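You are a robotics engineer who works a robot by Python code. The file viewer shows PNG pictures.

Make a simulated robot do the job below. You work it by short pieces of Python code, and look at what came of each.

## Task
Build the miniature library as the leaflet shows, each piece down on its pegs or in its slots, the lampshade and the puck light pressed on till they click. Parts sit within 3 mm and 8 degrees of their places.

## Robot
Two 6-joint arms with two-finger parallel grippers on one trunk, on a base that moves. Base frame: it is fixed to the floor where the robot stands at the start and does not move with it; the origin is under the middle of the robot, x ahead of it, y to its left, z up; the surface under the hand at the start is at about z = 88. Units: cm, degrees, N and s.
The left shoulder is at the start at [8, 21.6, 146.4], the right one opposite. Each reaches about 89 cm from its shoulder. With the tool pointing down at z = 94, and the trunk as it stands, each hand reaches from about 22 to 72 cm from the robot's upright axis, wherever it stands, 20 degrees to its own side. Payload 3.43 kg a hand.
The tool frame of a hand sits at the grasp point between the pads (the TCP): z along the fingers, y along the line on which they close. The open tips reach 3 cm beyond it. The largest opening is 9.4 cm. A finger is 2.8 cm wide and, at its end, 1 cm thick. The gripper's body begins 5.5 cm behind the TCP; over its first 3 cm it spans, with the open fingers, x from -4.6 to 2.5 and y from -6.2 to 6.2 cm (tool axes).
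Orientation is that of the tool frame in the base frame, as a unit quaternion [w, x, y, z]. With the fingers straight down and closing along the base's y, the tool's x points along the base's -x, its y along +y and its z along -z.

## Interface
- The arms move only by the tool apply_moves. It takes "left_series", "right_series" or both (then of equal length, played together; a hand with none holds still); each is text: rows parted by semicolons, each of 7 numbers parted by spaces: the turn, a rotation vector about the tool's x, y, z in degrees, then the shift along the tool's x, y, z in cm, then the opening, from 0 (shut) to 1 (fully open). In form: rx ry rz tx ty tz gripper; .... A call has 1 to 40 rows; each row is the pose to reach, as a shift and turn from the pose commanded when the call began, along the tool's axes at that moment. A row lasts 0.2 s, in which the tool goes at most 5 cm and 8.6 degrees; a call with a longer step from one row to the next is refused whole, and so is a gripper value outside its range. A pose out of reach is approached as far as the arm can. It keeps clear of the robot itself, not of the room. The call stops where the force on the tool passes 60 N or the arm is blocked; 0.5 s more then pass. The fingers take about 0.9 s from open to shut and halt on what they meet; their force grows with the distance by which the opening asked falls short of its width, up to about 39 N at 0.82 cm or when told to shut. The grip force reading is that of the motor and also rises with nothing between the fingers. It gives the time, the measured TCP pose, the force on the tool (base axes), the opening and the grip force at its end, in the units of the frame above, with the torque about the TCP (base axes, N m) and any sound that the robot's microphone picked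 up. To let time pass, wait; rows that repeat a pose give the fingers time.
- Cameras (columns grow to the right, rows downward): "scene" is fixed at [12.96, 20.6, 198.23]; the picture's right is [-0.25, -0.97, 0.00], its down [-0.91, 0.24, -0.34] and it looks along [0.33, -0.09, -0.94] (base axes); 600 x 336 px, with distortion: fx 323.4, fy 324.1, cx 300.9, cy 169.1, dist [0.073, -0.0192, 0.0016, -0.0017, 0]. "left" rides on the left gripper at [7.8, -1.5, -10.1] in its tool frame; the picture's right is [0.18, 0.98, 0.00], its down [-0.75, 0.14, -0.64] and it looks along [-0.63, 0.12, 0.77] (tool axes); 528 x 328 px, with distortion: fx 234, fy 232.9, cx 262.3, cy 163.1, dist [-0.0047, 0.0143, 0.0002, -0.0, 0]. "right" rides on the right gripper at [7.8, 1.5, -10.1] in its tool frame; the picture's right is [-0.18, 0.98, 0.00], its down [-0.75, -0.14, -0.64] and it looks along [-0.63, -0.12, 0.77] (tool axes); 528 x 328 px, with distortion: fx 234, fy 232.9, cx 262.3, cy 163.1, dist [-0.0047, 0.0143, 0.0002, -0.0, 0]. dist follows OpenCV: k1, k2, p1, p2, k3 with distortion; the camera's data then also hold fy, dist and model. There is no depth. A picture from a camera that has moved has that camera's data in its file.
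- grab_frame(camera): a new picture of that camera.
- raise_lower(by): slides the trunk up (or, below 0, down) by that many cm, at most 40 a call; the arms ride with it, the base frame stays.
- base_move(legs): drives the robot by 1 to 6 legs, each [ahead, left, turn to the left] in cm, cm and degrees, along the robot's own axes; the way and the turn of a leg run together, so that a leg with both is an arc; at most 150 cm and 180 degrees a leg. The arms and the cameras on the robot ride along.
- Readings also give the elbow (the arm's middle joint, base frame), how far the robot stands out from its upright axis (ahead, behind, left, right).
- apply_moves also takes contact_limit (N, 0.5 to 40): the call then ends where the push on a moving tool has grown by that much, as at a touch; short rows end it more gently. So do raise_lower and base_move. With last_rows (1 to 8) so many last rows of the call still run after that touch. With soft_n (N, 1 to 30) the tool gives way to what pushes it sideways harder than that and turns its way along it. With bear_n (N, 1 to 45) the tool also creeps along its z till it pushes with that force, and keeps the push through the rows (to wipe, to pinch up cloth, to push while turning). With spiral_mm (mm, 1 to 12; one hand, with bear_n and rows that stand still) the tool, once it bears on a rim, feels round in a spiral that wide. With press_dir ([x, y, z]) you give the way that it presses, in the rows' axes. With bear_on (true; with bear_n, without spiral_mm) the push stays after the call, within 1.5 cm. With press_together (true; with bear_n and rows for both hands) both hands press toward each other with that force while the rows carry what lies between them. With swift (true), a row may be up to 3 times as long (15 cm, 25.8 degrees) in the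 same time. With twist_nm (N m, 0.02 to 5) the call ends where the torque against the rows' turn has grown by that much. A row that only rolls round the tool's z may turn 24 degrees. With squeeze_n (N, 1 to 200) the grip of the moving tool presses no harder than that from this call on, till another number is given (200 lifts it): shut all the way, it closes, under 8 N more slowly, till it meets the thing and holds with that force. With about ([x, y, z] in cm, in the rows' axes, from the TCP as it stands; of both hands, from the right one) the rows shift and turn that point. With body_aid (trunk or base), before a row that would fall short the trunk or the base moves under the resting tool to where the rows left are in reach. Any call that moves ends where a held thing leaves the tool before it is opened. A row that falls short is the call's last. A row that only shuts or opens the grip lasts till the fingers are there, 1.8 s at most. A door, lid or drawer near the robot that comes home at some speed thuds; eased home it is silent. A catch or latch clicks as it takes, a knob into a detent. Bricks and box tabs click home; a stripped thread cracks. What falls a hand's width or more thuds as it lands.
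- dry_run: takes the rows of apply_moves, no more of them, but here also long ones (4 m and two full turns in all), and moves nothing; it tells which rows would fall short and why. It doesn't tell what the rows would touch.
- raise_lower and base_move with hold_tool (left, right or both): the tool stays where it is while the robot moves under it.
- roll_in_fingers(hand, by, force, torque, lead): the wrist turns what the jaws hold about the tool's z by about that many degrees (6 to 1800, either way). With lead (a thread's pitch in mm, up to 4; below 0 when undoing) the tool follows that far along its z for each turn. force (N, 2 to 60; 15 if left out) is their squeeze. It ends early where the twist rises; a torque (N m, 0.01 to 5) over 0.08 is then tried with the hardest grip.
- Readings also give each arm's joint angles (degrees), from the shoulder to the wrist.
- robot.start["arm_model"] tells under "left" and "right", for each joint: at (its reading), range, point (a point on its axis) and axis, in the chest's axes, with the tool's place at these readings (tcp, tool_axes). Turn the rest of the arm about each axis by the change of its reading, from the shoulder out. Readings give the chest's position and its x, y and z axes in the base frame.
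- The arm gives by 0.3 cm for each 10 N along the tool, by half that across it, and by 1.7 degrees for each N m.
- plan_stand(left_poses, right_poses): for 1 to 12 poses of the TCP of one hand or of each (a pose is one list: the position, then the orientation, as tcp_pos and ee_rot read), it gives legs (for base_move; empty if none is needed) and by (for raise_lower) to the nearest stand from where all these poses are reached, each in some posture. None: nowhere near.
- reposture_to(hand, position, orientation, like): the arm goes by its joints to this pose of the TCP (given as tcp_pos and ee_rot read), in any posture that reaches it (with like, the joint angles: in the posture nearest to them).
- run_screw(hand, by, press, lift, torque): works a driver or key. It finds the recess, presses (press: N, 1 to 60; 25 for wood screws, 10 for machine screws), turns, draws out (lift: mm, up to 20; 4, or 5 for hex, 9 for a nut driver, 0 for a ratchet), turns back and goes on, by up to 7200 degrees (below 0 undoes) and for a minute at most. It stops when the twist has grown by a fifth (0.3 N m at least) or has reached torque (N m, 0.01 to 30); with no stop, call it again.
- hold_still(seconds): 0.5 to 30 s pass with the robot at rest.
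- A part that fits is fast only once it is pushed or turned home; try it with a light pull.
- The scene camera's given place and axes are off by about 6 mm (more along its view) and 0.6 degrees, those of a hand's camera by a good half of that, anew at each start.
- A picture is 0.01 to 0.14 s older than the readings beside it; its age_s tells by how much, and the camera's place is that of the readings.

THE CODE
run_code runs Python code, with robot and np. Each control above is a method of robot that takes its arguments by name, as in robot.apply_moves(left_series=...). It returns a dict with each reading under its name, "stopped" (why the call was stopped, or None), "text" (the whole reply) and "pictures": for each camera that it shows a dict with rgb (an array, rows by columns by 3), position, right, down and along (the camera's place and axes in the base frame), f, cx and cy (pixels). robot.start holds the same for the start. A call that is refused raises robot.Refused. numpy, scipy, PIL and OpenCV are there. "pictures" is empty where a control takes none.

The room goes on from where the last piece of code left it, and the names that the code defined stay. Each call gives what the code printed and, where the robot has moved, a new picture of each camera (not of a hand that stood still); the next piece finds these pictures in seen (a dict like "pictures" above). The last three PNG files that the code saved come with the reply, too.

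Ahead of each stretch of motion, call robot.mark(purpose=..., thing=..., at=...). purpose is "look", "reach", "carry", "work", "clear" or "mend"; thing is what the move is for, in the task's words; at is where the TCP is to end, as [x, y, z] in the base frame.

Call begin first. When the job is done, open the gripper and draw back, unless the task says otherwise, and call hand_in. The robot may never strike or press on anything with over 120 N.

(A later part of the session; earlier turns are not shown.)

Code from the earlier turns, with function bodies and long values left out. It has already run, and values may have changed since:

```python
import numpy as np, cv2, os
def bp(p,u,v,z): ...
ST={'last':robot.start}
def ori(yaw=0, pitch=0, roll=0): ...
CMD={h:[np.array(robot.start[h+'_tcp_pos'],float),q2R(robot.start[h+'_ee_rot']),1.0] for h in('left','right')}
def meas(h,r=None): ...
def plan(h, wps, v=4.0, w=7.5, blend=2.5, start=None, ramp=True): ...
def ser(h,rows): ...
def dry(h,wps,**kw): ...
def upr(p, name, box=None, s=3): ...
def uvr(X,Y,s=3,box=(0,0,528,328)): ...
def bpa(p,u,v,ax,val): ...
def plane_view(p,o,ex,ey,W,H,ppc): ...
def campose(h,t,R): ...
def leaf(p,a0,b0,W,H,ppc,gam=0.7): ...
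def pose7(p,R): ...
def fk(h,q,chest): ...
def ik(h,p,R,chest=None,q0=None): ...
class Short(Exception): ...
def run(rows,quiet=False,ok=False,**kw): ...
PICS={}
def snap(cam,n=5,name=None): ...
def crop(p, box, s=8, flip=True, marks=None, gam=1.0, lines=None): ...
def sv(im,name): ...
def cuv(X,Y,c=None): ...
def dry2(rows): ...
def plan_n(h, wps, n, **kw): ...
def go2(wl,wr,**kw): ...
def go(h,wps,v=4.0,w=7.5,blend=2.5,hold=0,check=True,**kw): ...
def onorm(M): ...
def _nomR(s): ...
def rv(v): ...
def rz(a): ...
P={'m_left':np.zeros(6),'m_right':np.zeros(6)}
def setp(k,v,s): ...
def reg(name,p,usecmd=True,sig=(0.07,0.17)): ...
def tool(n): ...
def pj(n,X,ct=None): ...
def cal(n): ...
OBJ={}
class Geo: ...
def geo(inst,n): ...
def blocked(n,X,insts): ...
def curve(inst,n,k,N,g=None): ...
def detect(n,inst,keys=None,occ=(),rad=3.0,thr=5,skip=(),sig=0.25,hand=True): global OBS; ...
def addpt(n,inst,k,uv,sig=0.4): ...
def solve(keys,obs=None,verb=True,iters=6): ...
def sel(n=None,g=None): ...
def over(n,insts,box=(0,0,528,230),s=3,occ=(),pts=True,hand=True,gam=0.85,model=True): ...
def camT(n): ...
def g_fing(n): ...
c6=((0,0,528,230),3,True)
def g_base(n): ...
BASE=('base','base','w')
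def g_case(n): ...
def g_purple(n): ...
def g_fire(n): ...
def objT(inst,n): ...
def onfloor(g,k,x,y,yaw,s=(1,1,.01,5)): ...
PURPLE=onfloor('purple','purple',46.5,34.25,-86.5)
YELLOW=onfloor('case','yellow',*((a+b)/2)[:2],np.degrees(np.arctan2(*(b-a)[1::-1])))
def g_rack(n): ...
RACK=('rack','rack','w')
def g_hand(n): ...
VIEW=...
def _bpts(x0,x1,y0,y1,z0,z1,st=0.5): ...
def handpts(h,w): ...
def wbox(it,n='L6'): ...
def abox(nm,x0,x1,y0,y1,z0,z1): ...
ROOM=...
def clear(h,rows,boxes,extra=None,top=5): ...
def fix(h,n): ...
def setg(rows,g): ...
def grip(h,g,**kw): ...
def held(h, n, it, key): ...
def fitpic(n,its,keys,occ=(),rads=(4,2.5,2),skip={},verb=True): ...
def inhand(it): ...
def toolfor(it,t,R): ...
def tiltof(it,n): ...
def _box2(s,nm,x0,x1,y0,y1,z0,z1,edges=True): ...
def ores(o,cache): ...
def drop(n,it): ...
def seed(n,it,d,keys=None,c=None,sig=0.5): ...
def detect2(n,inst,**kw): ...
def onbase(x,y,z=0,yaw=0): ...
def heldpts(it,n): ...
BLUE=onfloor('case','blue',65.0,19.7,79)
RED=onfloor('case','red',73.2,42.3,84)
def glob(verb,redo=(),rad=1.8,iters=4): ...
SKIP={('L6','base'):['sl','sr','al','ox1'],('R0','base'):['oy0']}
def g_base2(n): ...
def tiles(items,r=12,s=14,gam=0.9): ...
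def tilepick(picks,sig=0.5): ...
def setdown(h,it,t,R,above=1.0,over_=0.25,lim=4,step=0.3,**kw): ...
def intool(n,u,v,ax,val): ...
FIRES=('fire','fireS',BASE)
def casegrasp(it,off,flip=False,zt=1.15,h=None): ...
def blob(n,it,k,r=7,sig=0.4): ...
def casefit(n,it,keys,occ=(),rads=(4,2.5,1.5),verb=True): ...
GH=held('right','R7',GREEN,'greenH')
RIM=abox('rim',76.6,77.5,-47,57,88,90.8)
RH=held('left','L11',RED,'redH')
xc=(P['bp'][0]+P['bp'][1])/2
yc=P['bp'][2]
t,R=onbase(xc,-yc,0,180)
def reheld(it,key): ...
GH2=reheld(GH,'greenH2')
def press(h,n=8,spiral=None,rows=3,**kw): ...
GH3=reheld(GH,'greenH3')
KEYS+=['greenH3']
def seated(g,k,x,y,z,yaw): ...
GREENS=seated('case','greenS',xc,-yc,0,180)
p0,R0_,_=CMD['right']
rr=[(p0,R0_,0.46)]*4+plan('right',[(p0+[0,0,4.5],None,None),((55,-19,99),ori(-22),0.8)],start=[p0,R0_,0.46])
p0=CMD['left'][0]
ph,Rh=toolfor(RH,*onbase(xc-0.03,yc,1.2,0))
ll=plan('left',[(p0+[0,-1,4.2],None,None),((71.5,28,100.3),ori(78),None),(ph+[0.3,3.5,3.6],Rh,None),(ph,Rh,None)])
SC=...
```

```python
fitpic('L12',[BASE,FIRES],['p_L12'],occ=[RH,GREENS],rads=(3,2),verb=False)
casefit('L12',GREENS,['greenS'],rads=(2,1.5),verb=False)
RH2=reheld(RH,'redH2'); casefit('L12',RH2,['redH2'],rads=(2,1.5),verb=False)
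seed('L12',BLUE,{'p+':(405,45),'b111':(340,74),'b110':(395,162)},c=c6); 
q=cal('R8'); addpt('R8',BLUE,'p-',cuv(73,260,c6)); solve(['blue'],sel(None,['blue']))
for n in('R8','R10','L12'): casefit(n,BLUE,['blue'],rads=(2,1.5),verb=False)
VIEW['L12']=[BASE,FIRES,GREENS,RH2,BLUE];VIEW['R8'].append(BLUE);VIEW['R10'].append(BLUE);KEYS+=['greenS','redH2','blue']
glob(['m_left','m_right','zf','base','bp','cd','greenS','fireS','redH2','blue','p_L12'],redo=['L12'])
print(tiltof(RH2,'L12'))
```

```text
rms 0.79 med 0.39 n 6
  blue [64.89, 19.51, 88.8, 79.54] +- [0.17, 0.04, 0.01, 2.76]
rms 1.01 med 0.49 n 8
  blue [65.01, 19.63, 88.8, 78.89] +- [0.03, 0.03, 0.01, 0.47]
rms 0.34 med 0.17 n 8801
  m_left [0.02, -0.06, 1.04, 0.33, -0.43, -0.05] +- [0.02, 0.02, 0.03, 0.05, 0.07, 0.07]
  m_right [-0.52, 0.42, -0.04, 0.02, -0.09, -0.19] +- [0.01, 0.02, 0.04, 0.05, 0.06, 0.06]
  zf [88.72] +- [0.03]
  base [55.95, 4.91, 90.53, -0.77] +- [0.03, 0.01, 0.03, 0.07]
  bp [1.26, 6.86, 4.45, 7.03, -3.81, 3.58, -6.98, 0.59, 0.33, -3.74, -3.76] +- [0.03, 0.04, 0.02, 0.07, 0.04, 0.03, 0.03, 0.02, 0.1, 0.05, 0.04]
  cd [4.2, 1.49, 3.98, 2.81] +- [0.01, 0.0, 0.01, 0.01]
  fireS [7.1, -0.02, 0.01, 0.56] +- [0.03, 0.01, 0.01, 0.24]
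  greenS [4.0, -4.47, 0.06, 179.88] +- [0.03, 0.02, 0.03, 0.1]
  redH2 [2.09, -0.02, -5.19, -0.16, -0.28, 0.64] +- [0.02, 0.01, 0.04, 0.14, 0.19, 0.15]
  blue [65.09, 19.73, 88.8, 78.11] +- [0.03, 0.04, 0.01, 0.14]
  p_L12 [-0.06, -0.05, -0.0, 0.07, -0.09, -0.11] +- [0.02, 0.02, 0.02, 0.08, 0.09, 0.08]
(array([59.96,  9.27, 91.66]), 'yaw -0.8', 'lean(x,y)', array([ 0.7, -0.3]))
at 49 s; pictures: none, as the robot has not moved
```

```python
def seat(h,it,t,R,above=0.75,n=7,soft=1.5,rows=7,**kw):
    p,Rt=toolfor(it,t,R); up_=np.array([0,0,1.])
    rs=plan(h,[(p+above*up_,Rt,None)],v=1.2,w=4)
    run({h:rs},quiet=True)
    d=Rt.inv().apply([0,0,-1.])
    if d[2]<0.998: kw['press_dir']=[float(x) for x in d]
    r=run({h:[tuple(CMD[h])]*rows},bear_n=n,soft_n=soft,ok=True,**kw); print('height over seat %.2f'%(meas(h)[0][2]-p[2]),'xy',(meas(h)[0]-p)[:2].round(2)); return r
fix('left','L12')
t,R=onbase(4.02,4.45,0.05,0)
robot.mark(purpose='carry',thing='red bookcase',at=list(toolfor(RH2,t,R)[0]))
r=seat('left',RH2,t,R)
reg('L13',snap('left'),usecmd=False)
fitpic('L13',[BASE,FIRES,GREENS],['p_L13'],occ=[RH2],rads=(3,2))
RH3=reheld(RH2,'redH3'); casefit('L13',RH3,['redH3'],rads=(2,1.5)); print(tiltof(RH3,'L13'),t)
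```

```text
fix [-0.08 -0.07 -0.09] [ 0.22 -0.01 -0.18]
left tcp [57.94  9.3  95.92] z [ 0.016  0.004 -1.   ] yaw -0.6 F [-0.6, 1.0, 7.9] T [-0.06, 0.15, -0.02] w 2.94 gf 18.9 J [-17.5, 10.2, 0.0, 95.4, -0.5, -105.0, 16.6]
t 50.8 chest [9.82, 0.02, 146.36] stopped: None ["left joints allow a turn about the tool's z of: [180.0, -150.0]"]
height over seat 0.18 xy [ 0.06 -0.03]
rms 0.25 med 0.14 n 557
  p_L13 [-0.11, -0.03, -0.03, 0.05, -0.06, 0.13] +- [0.01, 0.01, 0.01, 0.07, 0.07, 0.04]
rms 0.25 med 0.13 n 691
  redH3 [2.1, -0.02, -5.2, -0.09, -0.37, 0.61] +- [0.01, 0.01, 0.03, 0.12, 0.18, 0.14]
(array([59.95,  9.31, 90.68]), 'yaw -0.5', 'lean(x,y)', array([0., 0.])) [60.03293308  9.30962169 90.57690518]
at 51 s; pictures: scene, left
```

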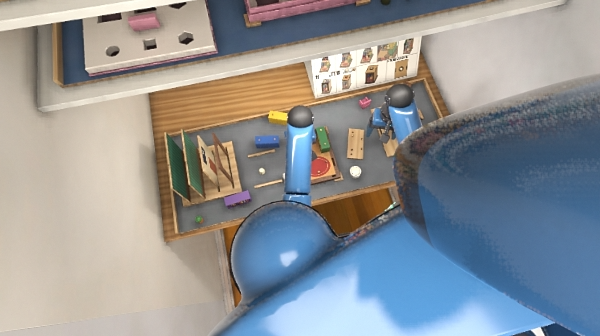

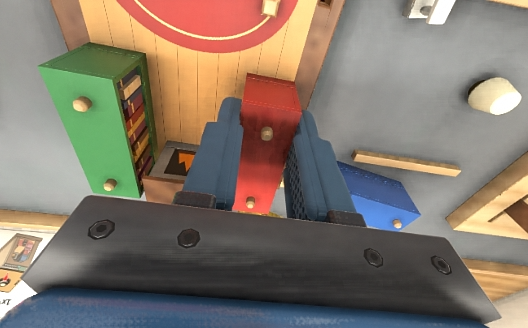

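```python
VIEW['L13']=[BASE,FIRES,GREENS,RH3];KEYS+=['redH3']
REDS=seated('case','redS',4.02,4.45,0.05,0)
def release(h,g,n=4):
    p0,R,_=CMD[h]; return [(p0,R,g)]*n,[p0,R,g]
fix('left','L13')
pb,Rb=casegrasp(BLUE,0.0)
rel,st=release('left',0.47)
ll=rel+plan('left',[(st[0]+[0.2,0.3,3.8],None,None),(pb+[-0.3,-0.5,4.6],Rb,None),(pb,Rb,None)],start=st,blend=2)+[(pb,Rb,0.47),(pb,Rb,0)]
SC=ROOM+RIM+wbox(RACK)+wbox(BASE)+wbox(FIRES)+wbox(GREENS)+wbox(REDS)
clear('left',ll[4:-1],SC+wbox(BLUE)+wbox(YELLOW)); print(len(ll))
assert dry2({'left':ll})
robot.mark(purpose='reach',thing='blue bookcase',at=list(pb))
run({'left':ll},squeeze_n=20)
reg('L14',snap('left'))
BH=held('left','L14',BLUE,'blueH'); casefit('L14',BH,['blueH']); print(tiltof(BH,'L14'))
sv(over('L14',[BH,RACK],(0,0,528,230),3),'a.png')
```

```text
fix [-0.14  0.02 -0.06] [0.05 0.   0.14]
[('tip-', 'redS', 0.62), ('tip-', 'blue', 0.68), ('fing-', 'blue', 0.72), ('tip+', 'blue', 0.72), ('fing+', 'blue', 0.72)]
21
left tcp [65.11 19.75 93.57] z [ 0.002 -0.006 -1.   ] yaw 78.0 F [0.2, 0.1, 0.2] T [0.01, 0.01, 0.04] w 2.94 gf 17.9 J [-2.2, 19.0, 0.0, 79.0, 0.4, -98.0, 80.1]
t 57.5 chest [10.03, -0.04, 146.37] stopped: None ["left joints allow a turn about the tool's z of: [250.0, -90.0]"]
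rms 0.14 med 0.09 n 209
  blueH [-0.05, -0.01, -4.77, -0.04, -0.27, -0.04] +- [0.01, 0.01, 0.01, 0.1, 0.17, 0.09]
(array([65.11, 19.74, 88.87]), 'yaw 78.1', 'lean(x,y)', array([-0.3,  0. ]))
at 58 s; pictures: scene, left, a.png
```

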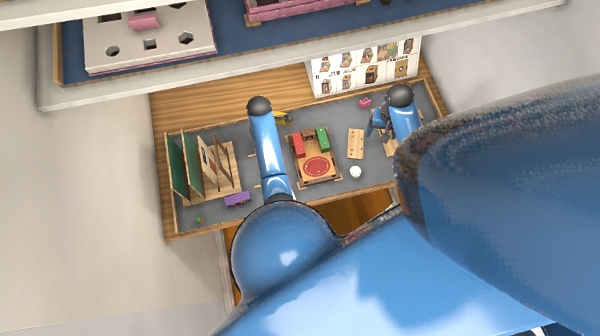

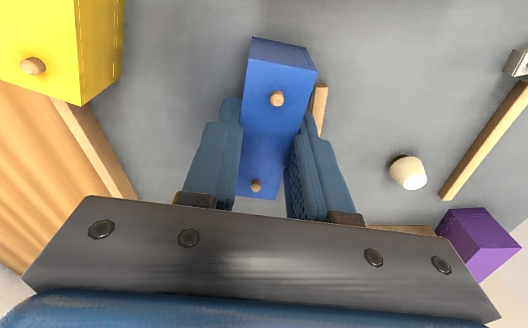

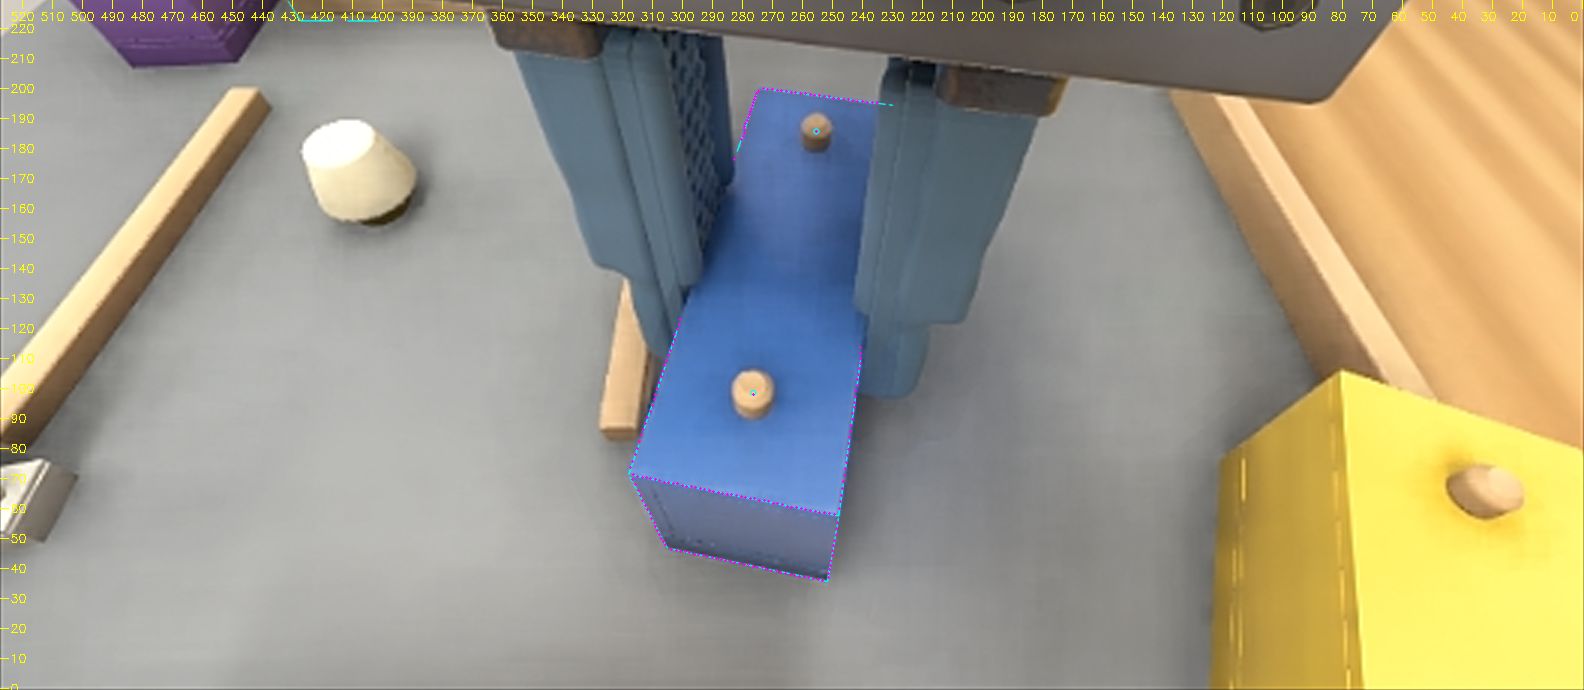

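```python
fitpic('L14',[PURPLE],['p_L14'],rads=(3,2),verb=False)
casefit('L14',YELLOW,['yellow'],rads=(5,3,1.5),verb=False)
for n in('L8','L9'): casefit(n,YELLOW,['yellow'],rads=(4,2,1.5),verb=False); VIEW[n].append(YELLOW)
VIEW['L14']=[BH,YELLOW,PURPLE];KEYS+=['blueH']
reg('L14',PICS['L14'],usecmd=False)
glob(['m_left','zf','yellow','blueH','p_L14','cd'])
fix('left','L14')
ph,Rh=toolfor(BH,*onbase(4.02,4.45,0.05+4+1.2,0)); p0=CMD['left'][0]
ll=plan('left',[(p0+[-0.3,-0.3,6.0],None,None),(ph+[0.3,2.0,1.2],Rh,None),(ph,Rh,None)],blend=2)
clear('left',ll[1:],SC+wbox(YELLOW),heldpts(BH,'L14'))
assert dry2({'left':ll})
robot.mark(purpose='carry',thing='blue bookcase',at=list(ph))
run({'left':ll})
reg('L15',snap('left'))
fitpic('L15',[BASE,GREENS,FIRES],['p_L15'],occ=[BH,REDS],rads=(3,2))
fitpic('L15',[REDS],['redS'],occ=[BH],rads=(2,1.5))
BH2=reheld(BH,'blueH2'); casefit('L15',BH2,['blueH2'],rads=(2,1.5)); print(tiltof(BH2,'L15'))
sv(over('L15',[BH2,BASE,GREENS,REDS,FIRES],(60,0,400,230),4),'a.png')
```

```text
rms 0.32 med 0.15 n 10429
  m_left [0.01, -0.06, 1.04, 0.3, -0.4, -0.07] +- [0.02, 0.02, 0.03, 0.05, 0.06, 0.06]
  zf [88.73] +- [0.03]
  cd [4.19, 1.49, 3.98, 2.81] +- [0.01, 0.0, 0.01, 0.01]
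  yellow [73.25, 12.89, 88.8, 64.98] +- [0.02, 0.03, 0.01, 0.11]
  blueH [-0.06, -0.01, -4.77, -0.03, -0.23, -0.03] +- [0.02, 0.01, 0.03, 0.12, 0.18, 0.11]
  p_L14 [0.03, -0.03, -0.04, -0.04, 0.17, -0.03] +- [0.03, 0.04, 0.03, 0.11, 0.09, 0.08]
fix [ 0.07  0.07 -0.35] [-0.37  0.08 -0.11]
[('held', 'fireS', 1.02), ('held', 'redS', 1.2), ('tip-', 'fireS', 2.83), ('tip-', 'redS', 2.96), ('tip+', 'redS', 2.97)]
left tcp [ 60.08   9.25 100.51] z [-0.006  0.008 -1.   ] yaw -0.8 F [0.8, 1.3, -1.4] T [-0.01, -0.02, 0.02] w 2.94 gf 17.2 J [-16.7, 15.5, 0.0, 96.6, -0.5, -112.6, 15.5]
t 61.0 chest [10.04, -0.03, 146.37] stopped: None ["left joints allow a turn about the tool's z of: [180.0, -150.0]"]
rms 0.22 med 0.15 n 407
  p_L15 [-0.06, -0.01, 0.03, 0.14, -0.11, -0.06] +- [0.02, 0.02, 0.01, 0.1, 0.09, 0.06]
rms 0.21 med 0.13 n 480
  redS [3.96, 4.45, 0.17, 0.12] +- [0.01, 0.02, 0.07, 0.34]
rms 0.19 med 0.12 n 692
  blueH2 [-0.07, -0.01, -4.77, -0.06, -0.25, 0.06] +- [0.01, 0.01, 0.01, 0.1, 0.17, 0.09]
(array([59.93,  9.29, 95.7 ]), 'yaw -0.9', 'lean(x,y)', array([ 0. , -0.4]))
at 61 s; pictures: scene, left, a.png
```

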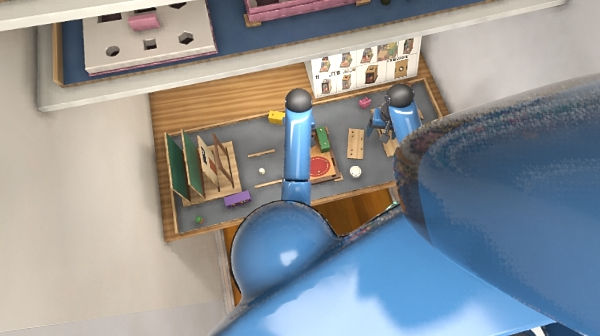

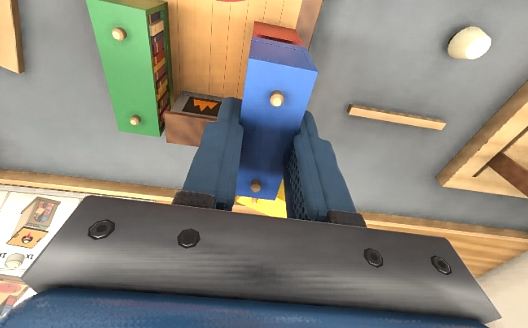

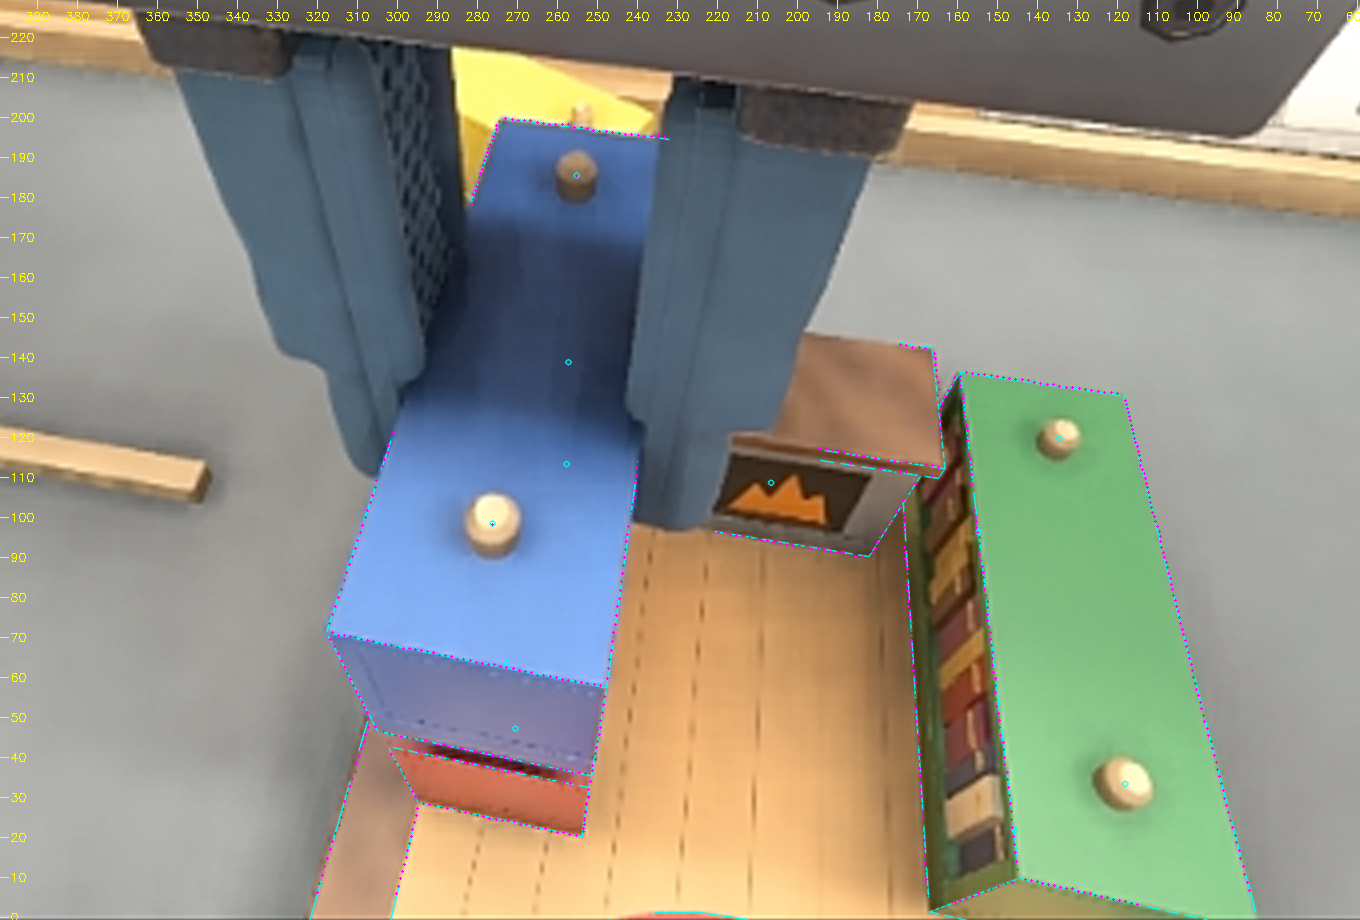

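```python
VIEW['L15']=[BASE,GREENS,FIRES,REDS,BH2];KEYS+=['redS','blueH2']
def ontop(it,x,y,z,yaw=0):
    t,R=objT(it,None); return t+R@[x,y,z],R@rz(yaw)
fix('left','L15')
t,R=ontop(REDS,0,0,P['cd'][2])
robot.mark(purpose='carry',thing='blue bookcase',at=list(toolfor(BH2,t,R)[0]))
r=seat('left',BH2,t,R,above=0.72,n=6)
reg('L16',snap('left'),usecmd=False)
fitpic('L16',[BASE,FIRES,GREENS],['p_L16'],occ=[BH2,REDS],rads=(3,2))
BH3=reheld(BH2,'blueH3'); casefit('L16',BH3,['blueH3'],rads=(2,1.5)); print(tiltof(BH3,'L16'),t)
```

```text
fix [-0.11 -0.05 -0.06] [ 0.37 -0.06 -0.08]
left tcp [60.11  9.28 99.51] z [-0.006  0.002 -1.   ] yaw -0.8 F [1.0, 1.2, 4.7] T [-0.02, 0.05, -0.03] w 2.94 gf 17.1 J [-16.5, 15.2, 0.0, 95.0, 0.0, -110.6, 15.5]
t 63.3 chest [10.0, -0.01, 146.38] stopped: None ["left joints allow a turn about the tool's z of: [180.0, -150.0]"]
height over seat 0.07 xy [ 0.06 -0.03]
rms 0.24 med 0.16 n 438
  p_L16 [0.02, -0.1, 0.03, 0.0, -0.18, -0.04] +- [0.01, 0.01, 0.01, 0.1, 0.08, 0.06]
rms 0.21 med 0.13 n 649
  blueH3 [-0.06, -0.01, -4.77, -0.05, -0.24, 0.01] +- [0.01, 0.01, 0.01, 0.1, 0.17, 0.09]
(array([60.05,  9.29, 94.61]), 'yaw -0.8', 'lean(x,y)', array([0., 0.])) [59.98484239  9.31799098 94.66909173]
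at 63 s; pictures: scene, left
```

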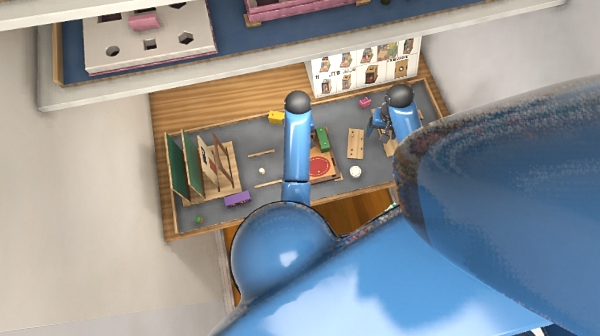

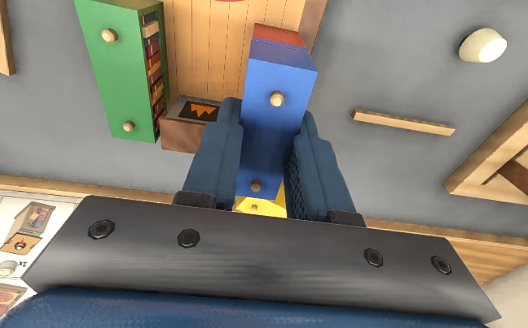

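```python
q=cal('L14'); a=bp(q,*cuv(1245,240,c6),P['zf'][0]); print('rim foot',a.round(2),'top',bpa(q,*cuv(1310,240,c6),0,a[0]).round(2))
VIEW['L16']=[BASE,FIRES,GREENS,BH3];KEYS+=['blueH3']
BLUES=seated('case','blueS',4.0,4.45,4.08,0)
def fixb(h,n):
    # after a bearing call the aim lies below the tool by the arm's give
    fix(h,n); CMD[h][0]=CMD[h][0]-np.array([0,0,0.033*max(0,ST['last'][h+'_contact_force'][2])])
fixb('left','L16')
pb,Rb=casegrasp(YELLOW,0.0,True,zt=1.2)
rel,st=release('left',0.45)
ll=rel+plan('left',[(st[0]+[0.3,0.2,3.8],None,None),(pb+[-1.5,-0.3,7.5],ori(-105),None),(pb+[0,0,3.8],Rb,None),(pb,Rb,None)],start=st,blend=2)+[(pb,Rb,0.45),(pb,Rb,0)]
SC=ROOM+RIM+wbox(BASE)+wbox(FIRES)+wbox(GREENS)+wbox(REDS)+wbox(BLUES)
clear('left',ll[4:-1],SC+wbox(YELLOW)); print(len(ll))
assert dry2({'left':ll})
```

```text
rim foot [76.58 22.73 88.73] top [76.58 21.46 90.45]
fix [ 0.   -0.   -0.13] [-0.01 -0.14 -0.01]
[('tip+', 'rim', 0.11), ('tip-', 'blueS', 0.46), ('fing+', 'yellow', 0.62), ('fing-', 'yellow', 0.62), ('tip+', 'yellow', 0.62)]
26
at 63 s; pictures: scene
```

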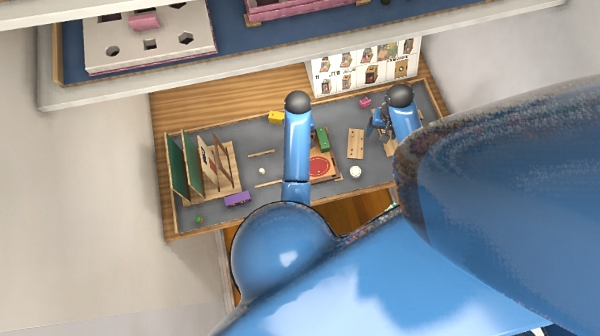

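```python
RIM=abox('rim',76.55,77.5,-47,57,88,90.5)
robot.mark(purpose='reach',thing='yellow bookcase',at=list(pb))
run({'left':ll},squeeze_n=20)
assert 2.8<ST['last']['left_gripper_width']<3.1
reg('L17',snap('left'),usecmd=False)
YH=held('left','L17',YELLOW,'yellowH'); casefit('L17',YH,['yellowH']); print(tiltof(YH,'L17'))
fitpic('L17',[BLUES,REDS,BASE],['p_L17'],occ=[YH],rads=(3,2))
sv(over('L17',[YH,BLUES,REDS,BASE,FIRES,GREENS],(0,0,528,230),3),'a.png')
```

```text
left tcp [73.39 13.02 93.7 ] z [-0.002 -0.004 -1.   ] yaw -114.7 F [0.3, -0.2, -0.3] T [-0.01, 0.0, 0.0] w 2.94 gf 17.8 J [-9.0, 36.6, 0.0, 50.5, 0.1, -87.2, -105.9]
t 70.6 chest [10.05, -0.04, 146.37] stopped: None ["left joints allow a turn about the tool's z of: [60.0, -270.0]"]
rms 0.19 med 0.11 n 195
  yellowH [-0.07, -0.0, -4.87, 0.21, -0.07, -0.1] +- [0.01, 0.01, 0.01, 0.1, 0.18, 0.09]
(array([73.33, 12.86, 88.77]), 'yaw 65.2', 'lean(x,y)', array([-0.1, -0.1]))
rms 0.40 med 0.22 n 551
  p_L17 [0.03, 0.05, 0.18, 0.21, -0.38, 0.04] +- [0.03, 0.03, 0.04, 0.12, 0.08, 0.07]
at 71 s; pictures: scene, left, a.png
```

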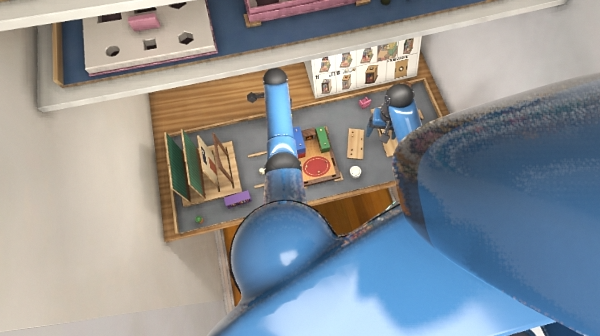

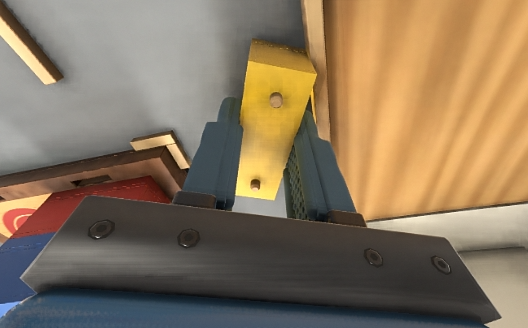

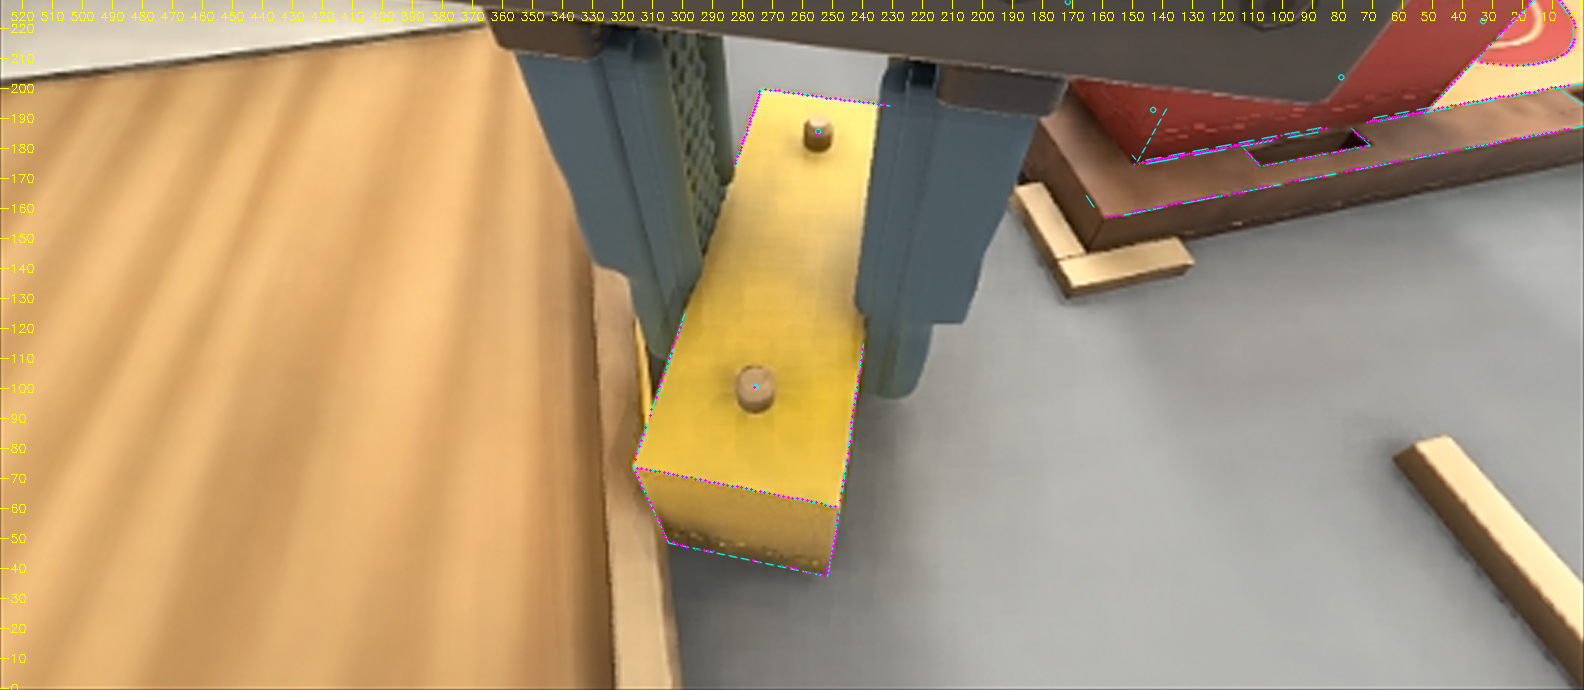

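```python
drop('L17',BASE);drop('L17',REDS);drop('L17',BLUES);P['p_L17'][:]=0
VIEW['L17']=[YH];KEYS+=['yellowH']
fix('left','L17')
ph,Rh=toolfor(YH,*ontop(GREENS,0,0,P['cd'][2]+1.2)); p0=CMD['left'][0]
ll=plan('left',[(p0+[-0.5,-0.8,4.0],None,None),((70.5,3.5,101.3),ori(-50),None),(ph+[3,-0.3,0.7],Rh,None),(ph,Rh,None)],blend=2.5)
clear('left',ll[1:],SC,heldpts(YH,'L17')); print(len(ll))
assert dry2({'left':ll})
robot.mark(purpose='carry',thing='yellow bookcase',at=list(ph))
run({'left':ll})
reg('L18',snap('left'))
fitpic('L18',[BASE,GREENS,FIRES,REDS,BLUES],['p_L18'],occ=[YH],rads=(3,2))
YH2=reheld(YH,'yellowH2'); casefit('L18',YH2,['yellowH2'],rads=(2,1.5)); print(tiltof(YH2,'L18'))
for k in('p-','p+'): blob('L18',BLUES,k)
VIEW['L18']=[BASE,GREENS,FIRES,REDS,BLUES,YH2];KEYS+=['blueS','yellowH2']
glob(['m_left','zf','base','greenS','redS','blueS','yellowH2','p_L18','cd'])
print(tiltof(YH2,'L18'),ontop(GREENS,0,0,P['cd'][2])[0])
sv(over('L18',[YH2,BASE,GREENS,REDS,FIRES,BLUES],(160,0,528,230),4),'a.png')
```

```text
fix [ 0.1   0.03 -0.27] [-0.13  0.1   0.31]
[('held', 'fireS', 1.03), ('held', 'greenS', 1.2), ('held', 'rim', 1.79), ('held', 'blueS', 2.2), ('held', 'redS', 2.85)]
19
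left tcp [ 59.62   0.4  100.71] z [ 0.006 -0.    -1.   ] yaw -0.7 F [-0.2, 1.1, -1.4] T [0.01, 0.05, -0.03] w 2.94 gf 18.7 J [-27.3, 19.4, 0.0, 91.3, -0.2, -110.3, 26.4]
t 75.1 chest [10.03, -0.02, 146.3] stopped: None ["left joints allow a turn about the tool's z of: [190.0, -140.0]"]
rms 0.41 med 0.26 n 772
  p_L18 [-0.15, -0.1, 0.08, 0.06, -0.31, 0.02] +- [0.01, 0.01, 0.01, 0.06, 0.05, 0.04]
rms 0.38 med 0.20 n 979
  yellowH2 [-0.08, 0.01, -4.88, 0.17, 0.17, 0.09] +- [0.01, 0.01, 0.01, 0.1, 0.17, 0.09]
(array([59.63,  0.31, 95.83]), 'yaw 179.2', 'lean(x,y)', array([-0.6,  0.1]))
rms 0.31 med 0.15 n 12948
  m_left [0.01, -0.07, 1.0, 0.27, -0.47, -0.07] +- [0.01, 0.02, 0.03, 0.05, 0.05, 0.06]
  zf [88.74] +- [0.03]
  base [55.95, 4.92, 90.56, -0.68] +- [0.02, 0.01, 0.03, 0.06]
  cd [4.21, 1.5, 3.99, 2.82] +- [0.01, 0.0, 0.01, 0.01]
  greenS [4.0, -4.5, 0.02, 179.86] +- [0.02, 0.01, 0.01, 0.06]
  redS [4.03, 4.42, 0.1, -0.27] +- [0.02, 0.01, 0.03, 0.14]
  blueS [4.04, 4.45, 4.05, -0.17] +- [0.02, 0.02, 0.03, 0.12]
  yellowH2 [-0.08, 0.01, -4.88, 0.17, 0.16, 0.16] +- [0.02, 0.01, 0.03, 0.12, 0.18, 0.11]
  p_L18 [-0.14, -0.12, 0.08, 0.06, -0.34, -0.09] +- [0.02, 0.02, 0.02, 0.09, 0.08, 0.07]
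(array([59.64,  0.29, 95.83]), 'yaw 179.1', 'lean(x,y)', array([-0.7,  0.1])) [59.90205429  0.37389932 94.56651134]
at 75 s; pictures: scene, left, a.png
```

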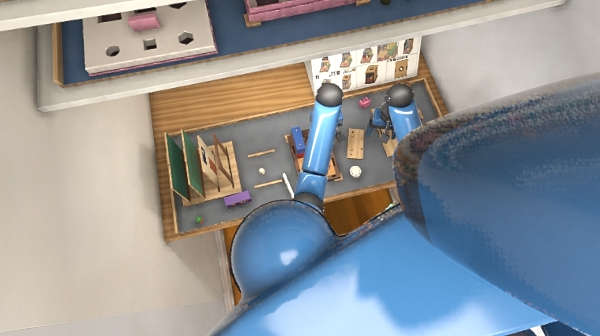

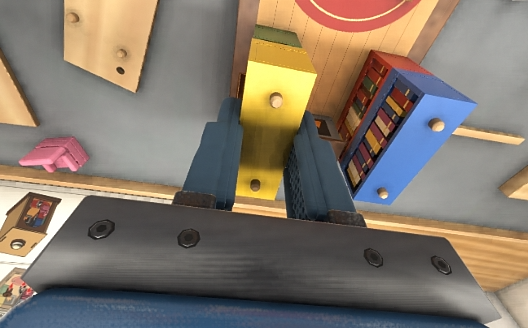

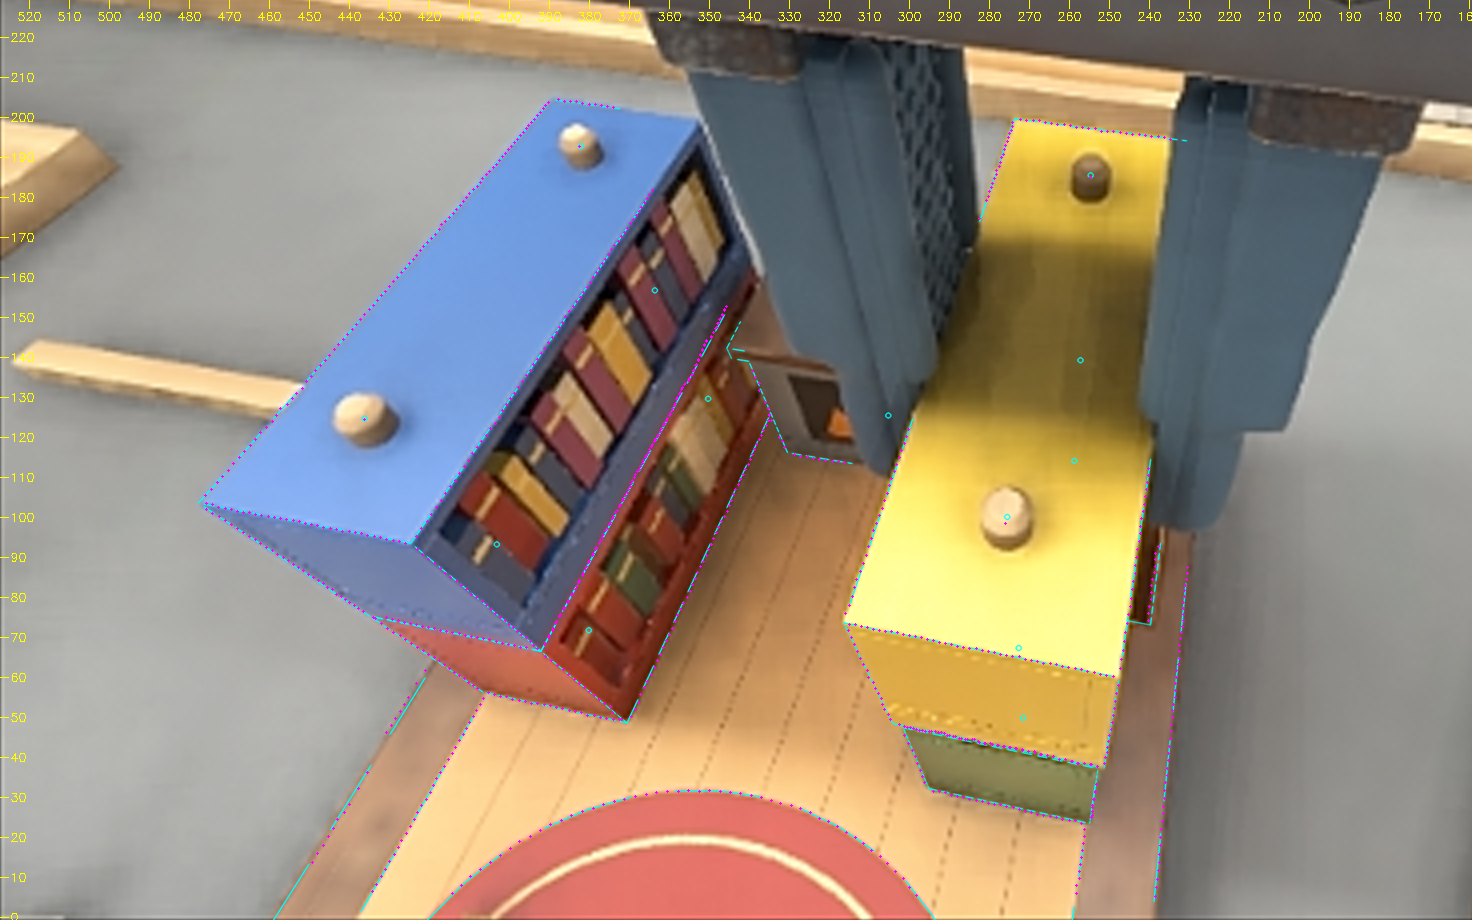

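```python
fix('left','L18')
t,R=ontop(GREENS,0,0,P['cd'][2])
robot.mark(purpose='carry',thing='yellow bookcase',at=list(toolfor(YH2,t,R)[0]))
r=seat('left',YH2,t,R,above=0.75,n=6)
reg('L19',snap('left'),usecmd=False)
fitpic('L19',[BASE,FIRES,REDS,BLUES],['p_L19'],occ=[YH2,GREENS],rads=(3,2))
YH3=reheld(YH2,'yellowH3'); casefit('L19',YH3,['yellowH3'],rads=(2,1.5)); print(tiltof(YH3,'L19'),t)
q=cal('R8')
for nm,v,z in[('c',(1098,224),.5),('c',(1286,246),.5),('c',(1155,640),.5),('h',(1154,265),.5),('h',(1215,580),.5),('p',(1168,307),.8),('p',(1207,503),.8),('r',(1301,350),.8),('r',(1351,495),.8)]: print(nm,bp(q,*cuv(*v,c6),88.74+z).round(2))
```

```text
fix [-0.29 -0.1   0.07] [ 0.12 -0.42 -0.01]
left tcp [59.95  0.53 99.36] z [-0.    -0.002 -1.   ] yaw -0.7 F [0.0, -0.2, 6.1] T [-0.05, 0.03, 0.01] w 2.94 gf 18.4 J [-26.9, 19.7, 0.0, 88.5, 0.0, -108.2, 26.0]
t 77.5 chest [9.92, 0.05, 146.25] stopped: None ["left joints allow a turn about the tool's z of: [190.0, -140.0]"]
height over seat -0.09 xy [0.11 0.16]
rms 0.25 med 0.13 n 725
  p_L19 [-0.11, -0.07, 0.14, -0.02, -0.22, 0.04] +- [0.01, 0.01, 0.01, 0.06, 0.04, 0.05]
rms 0.23 med 0.12 n 934
  yellowH3 [-0.07, 0.01, -4.87, 0.17, 0.08, 0.09] +- [0.01, 0.01, 0.01, 0.1, 0.17, 0.09]
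(array([59.93,  0.41, 94.64]), 'yaw 179.2', 'lean(x,y)', array([-0.2,  0.1])) [59.90205429  0.37389932 94.56651134]
c [ 63.35 -11.2   89.24]
c [ 61.39 -16.71  89.24]
c [52.18 -7.02 89.24]
h [ 61.49 -12.17  89.24]
h [53.02 -9.   89.24]
p [ 59.85 -11.59  89.54]
p [54.56 -9.6  89.54]
r [ 57.86 -14.53  89.54]
r [ 54.1  -13.16  89.54]
at 78 s; pictures: scene, left
```

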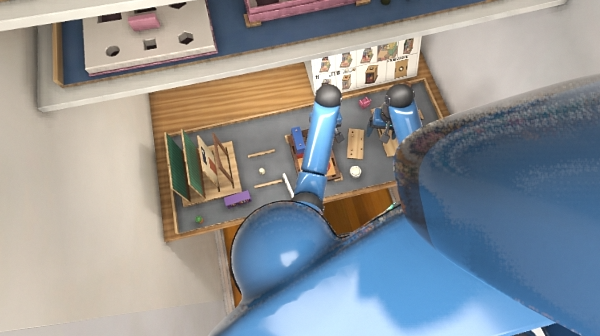

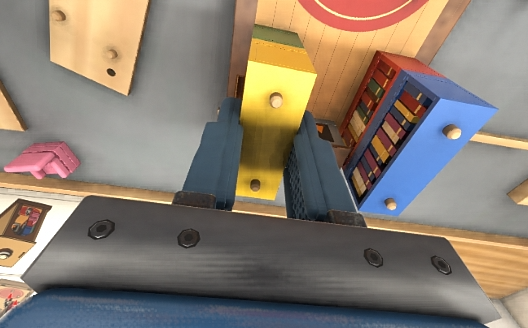

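```python
VIEW['L19']=[BASE,FIRES,REDS,BLUES,YH3];KEYS+=['yellowH3']
YELS=seated('case','yellowS',4.02,-4.48,4.04,180);KEYS+=['yellowS']
setp('gd',[2.93,5.96,0.55,1.55,4.5,0.33,1.55,2.8,-2.3,2.0],[.1,.1,.1,.2,.1,.05,.2,.1,.2,.1])
def g_gal(n):
    g=Geo();a,b,h,hx,hy,hr,px,py,rx,ry=P['gd']; g.box('b',-a,a,-b,b,0,h)
    for s,nm in((1,'+'),(-1,'-')): g.ell('h'+nm,(hx,s*hy,h),hr); g.Pt['p'+nm]=(px,s*py,h+.29); g.Pt['r'+nm]=(rx,s*ry,h+.29)
    return g
OBJ['gal']=g_gal; GAL=onfloor('gal','gal',56.8,-11.85,69.6)
for k,v in {'p-':(1168,307),'p+':(1207,503),'r-':(1301,350),'r+':(1351,495)}.items(): addpt('R8',GAL,k,cuv(*v,c6),0.5)
for k,v in {'p-':(297,397),'p+':(129,302),'r-':(113,533)}.items(): addpt('R7',GAL,k,cuv(*v,c6),0.5)
for k,v in {'p-':(466,435),'p+':(442,664),'r-':(589,438),'r+':(591,594)}.items(): addpt('R11',GAL,k,cuv(*v,c6),0.5)
solve(['gal','gd','p_R11','p_R7'],sel(None,['gal']),verb=False)
for n in('R0','R7','R8','R10','R11','L8','L9','L18','L19'):
    VIEW.setdefault(n,[]).append(GAL); detect(n,GAL,occ=[x for x in VIEW[n] if x is not GAL],rad=2)
KEYS+=['gal','gd']
def local(keys,pics,verb=True,iters=4): solve(list(keys)+['p_'+n for n in pics],sel(pics),verb=verb if verb is not True else keys,iters=iters)
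pics=['R0','R7','R8','R10','R11','L8','L9','L18','L19']
local(['gal','gd'],pics,False)
for n in pics: detect(n,GAL,occ=[x for x in VIEW[n] if x is not GAL],rad=1.5)
local(['gal','gd'],pics)
sv(np.hstack([over('R8',[GAL],(40,0,180,170),5),over('L9',[GAL],(110,130,220,210),7)[:850] if False else over('R7',[GAL],(360,0,528,170),5)]),'a.png')
```

```text
rms 0.32 med 0.15 n 8436
  gal [56.73, -11.73, 88.8, 69.47] +- [0.01, 0.01, 0.01, 0.04]
  gd [2.86, 5.97, 0.67, 1.35, 4.47, 0.3, 1.3, 2.8, -2.14, 2.01] +- [0.0, 0.01, 0.01, 0.01, 0.01, 0.0, 0.02, 0.02, 0.02, 0.02]
at 78 s; pictures: a.png
```

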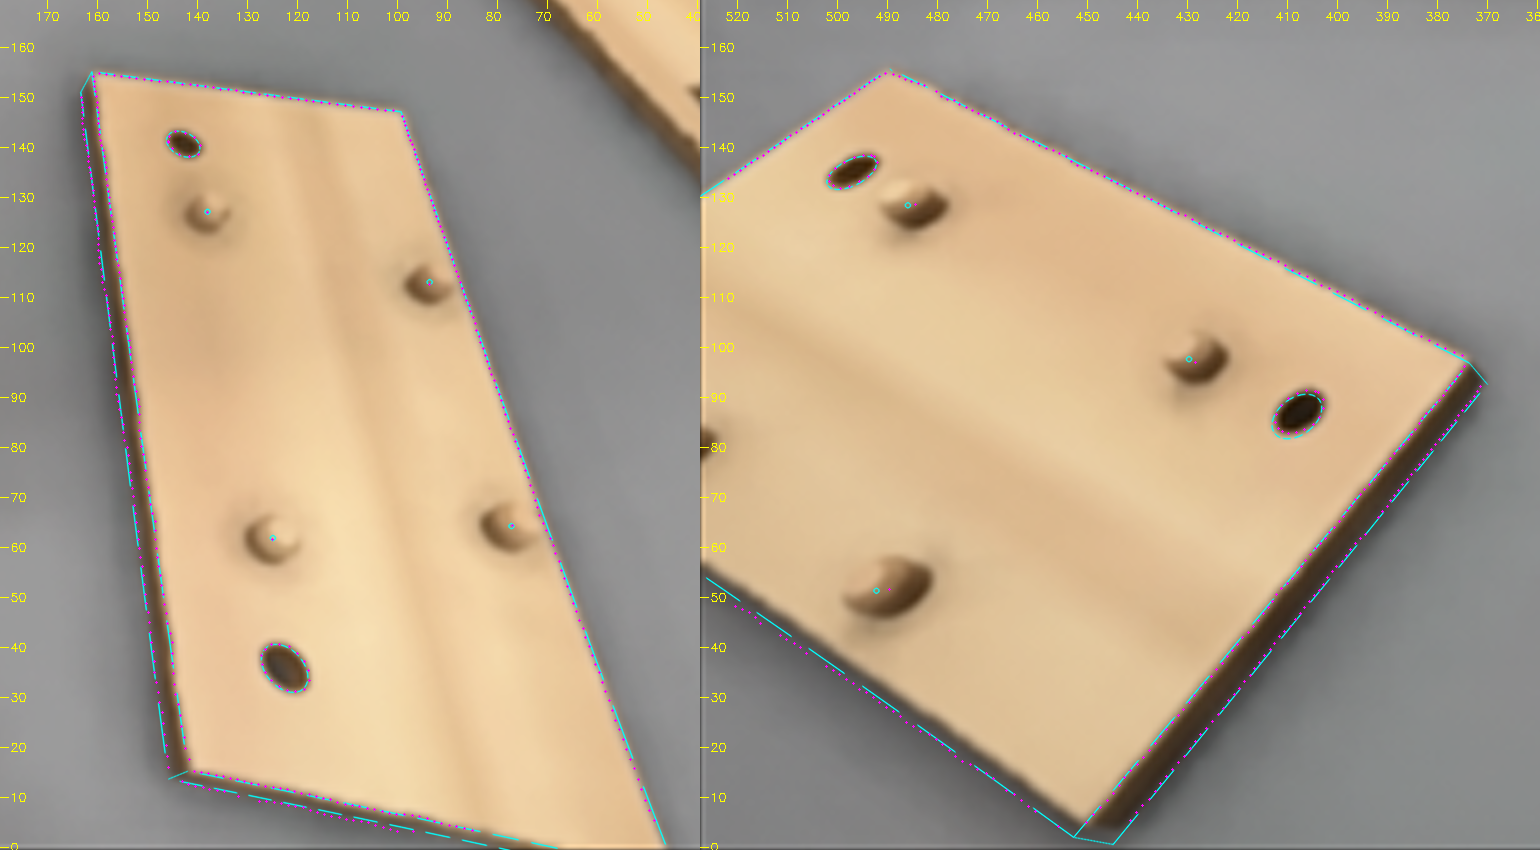

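```python
fixb('left','L19'); fix('right','R11')
rel,st=release('left',0.46)
ll=rel+plan('left',[(st[0]+[-0.6,0,3.4],None,None),((51,6,102.2),ori(3),None),((45.8,16.3,96.5),ori(8),0.46)],start=st,blend=2)
g=P['gal']; Rg=ori(g[3]-90); pg=np.array([g[0],g[1],P['zf'][0]+3.0])
rr=[tuple(CMD['right'])]*2+plan_n('right',[(pg+[0,-0.3,3.0],Rg,0.78),(pg+[0,0,0.7],Rg,0.78)],len(ll)-2)
SC=ROOM+RIM+wbox(BASE)+wbox(FIRES)+wbox(GREENS)+wbox(REDS)+wbox(BLUES)+wbox(YELS)
clear('left',ll[4:],SC+abox('rail',41,52,15,18,88,91.5)); clear('right',rr,SC+wbox(GAL)); print(len(ll),len(rr))
assert dry2({'left':ll,'right':rr})
robot.mark(purpose='reach',thing='gallery plate',at=list(pg))
run({'left':ll,'right':rr})
reg('L20',snap('left'));reg('R12',snap('right'))
fitpic('R12',[GAL,BASE,GREENS,YELS],['p_R12'],rads=(4,2,1.5))
sv(over('L20',[BASE,PURPLE,REDS],(0,0,528,230),3,pts=False),'a.png');sv(over('R12',[GAL,BASE,GREENS,YELS],(0,0,528,230),3),'b.png')
```

```text
fix [-0.1  -0.11  0.14] [ 0.13 -0.24  0.01]
fix [ 0.04 -0.07  0.02] [-0.11  0.27  0.19]
[('tip-', 'yellowS', 0.64), ('tip+', 'yellowS', 0.69), ('fing-', 'yellowS', 0.93), ('fing+', 'yellowS', 0.97), ('tip+', 'blueS', 2.01)]
[('tip+', 'floor', 0.49), ('tip-', 'floor', 0.49), ('tip+', 'gal', 0.81), ('tip-', 'gal', 0.81), ('fing+', 'gal', 2.0)]
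13 13
left hand would fall short: row 7, 8, 9, 10 (row 7: joint 5 at its end (1 is at the shoulder); short by 2.3 cm and 1.0 degrees; another posture of the arm reaches the last pose; with body_aid the robot looks for a place from which the rows are in reach)
Traceback (most recent call last):
  File "code55", line 9, in <module>
    assert dry2({'left':ll,'right':rr})
           ~~~~^^^^^^^^^^^^^^^^^^^^^^^^
AssertionError
at 78 s; pictures: scene
```

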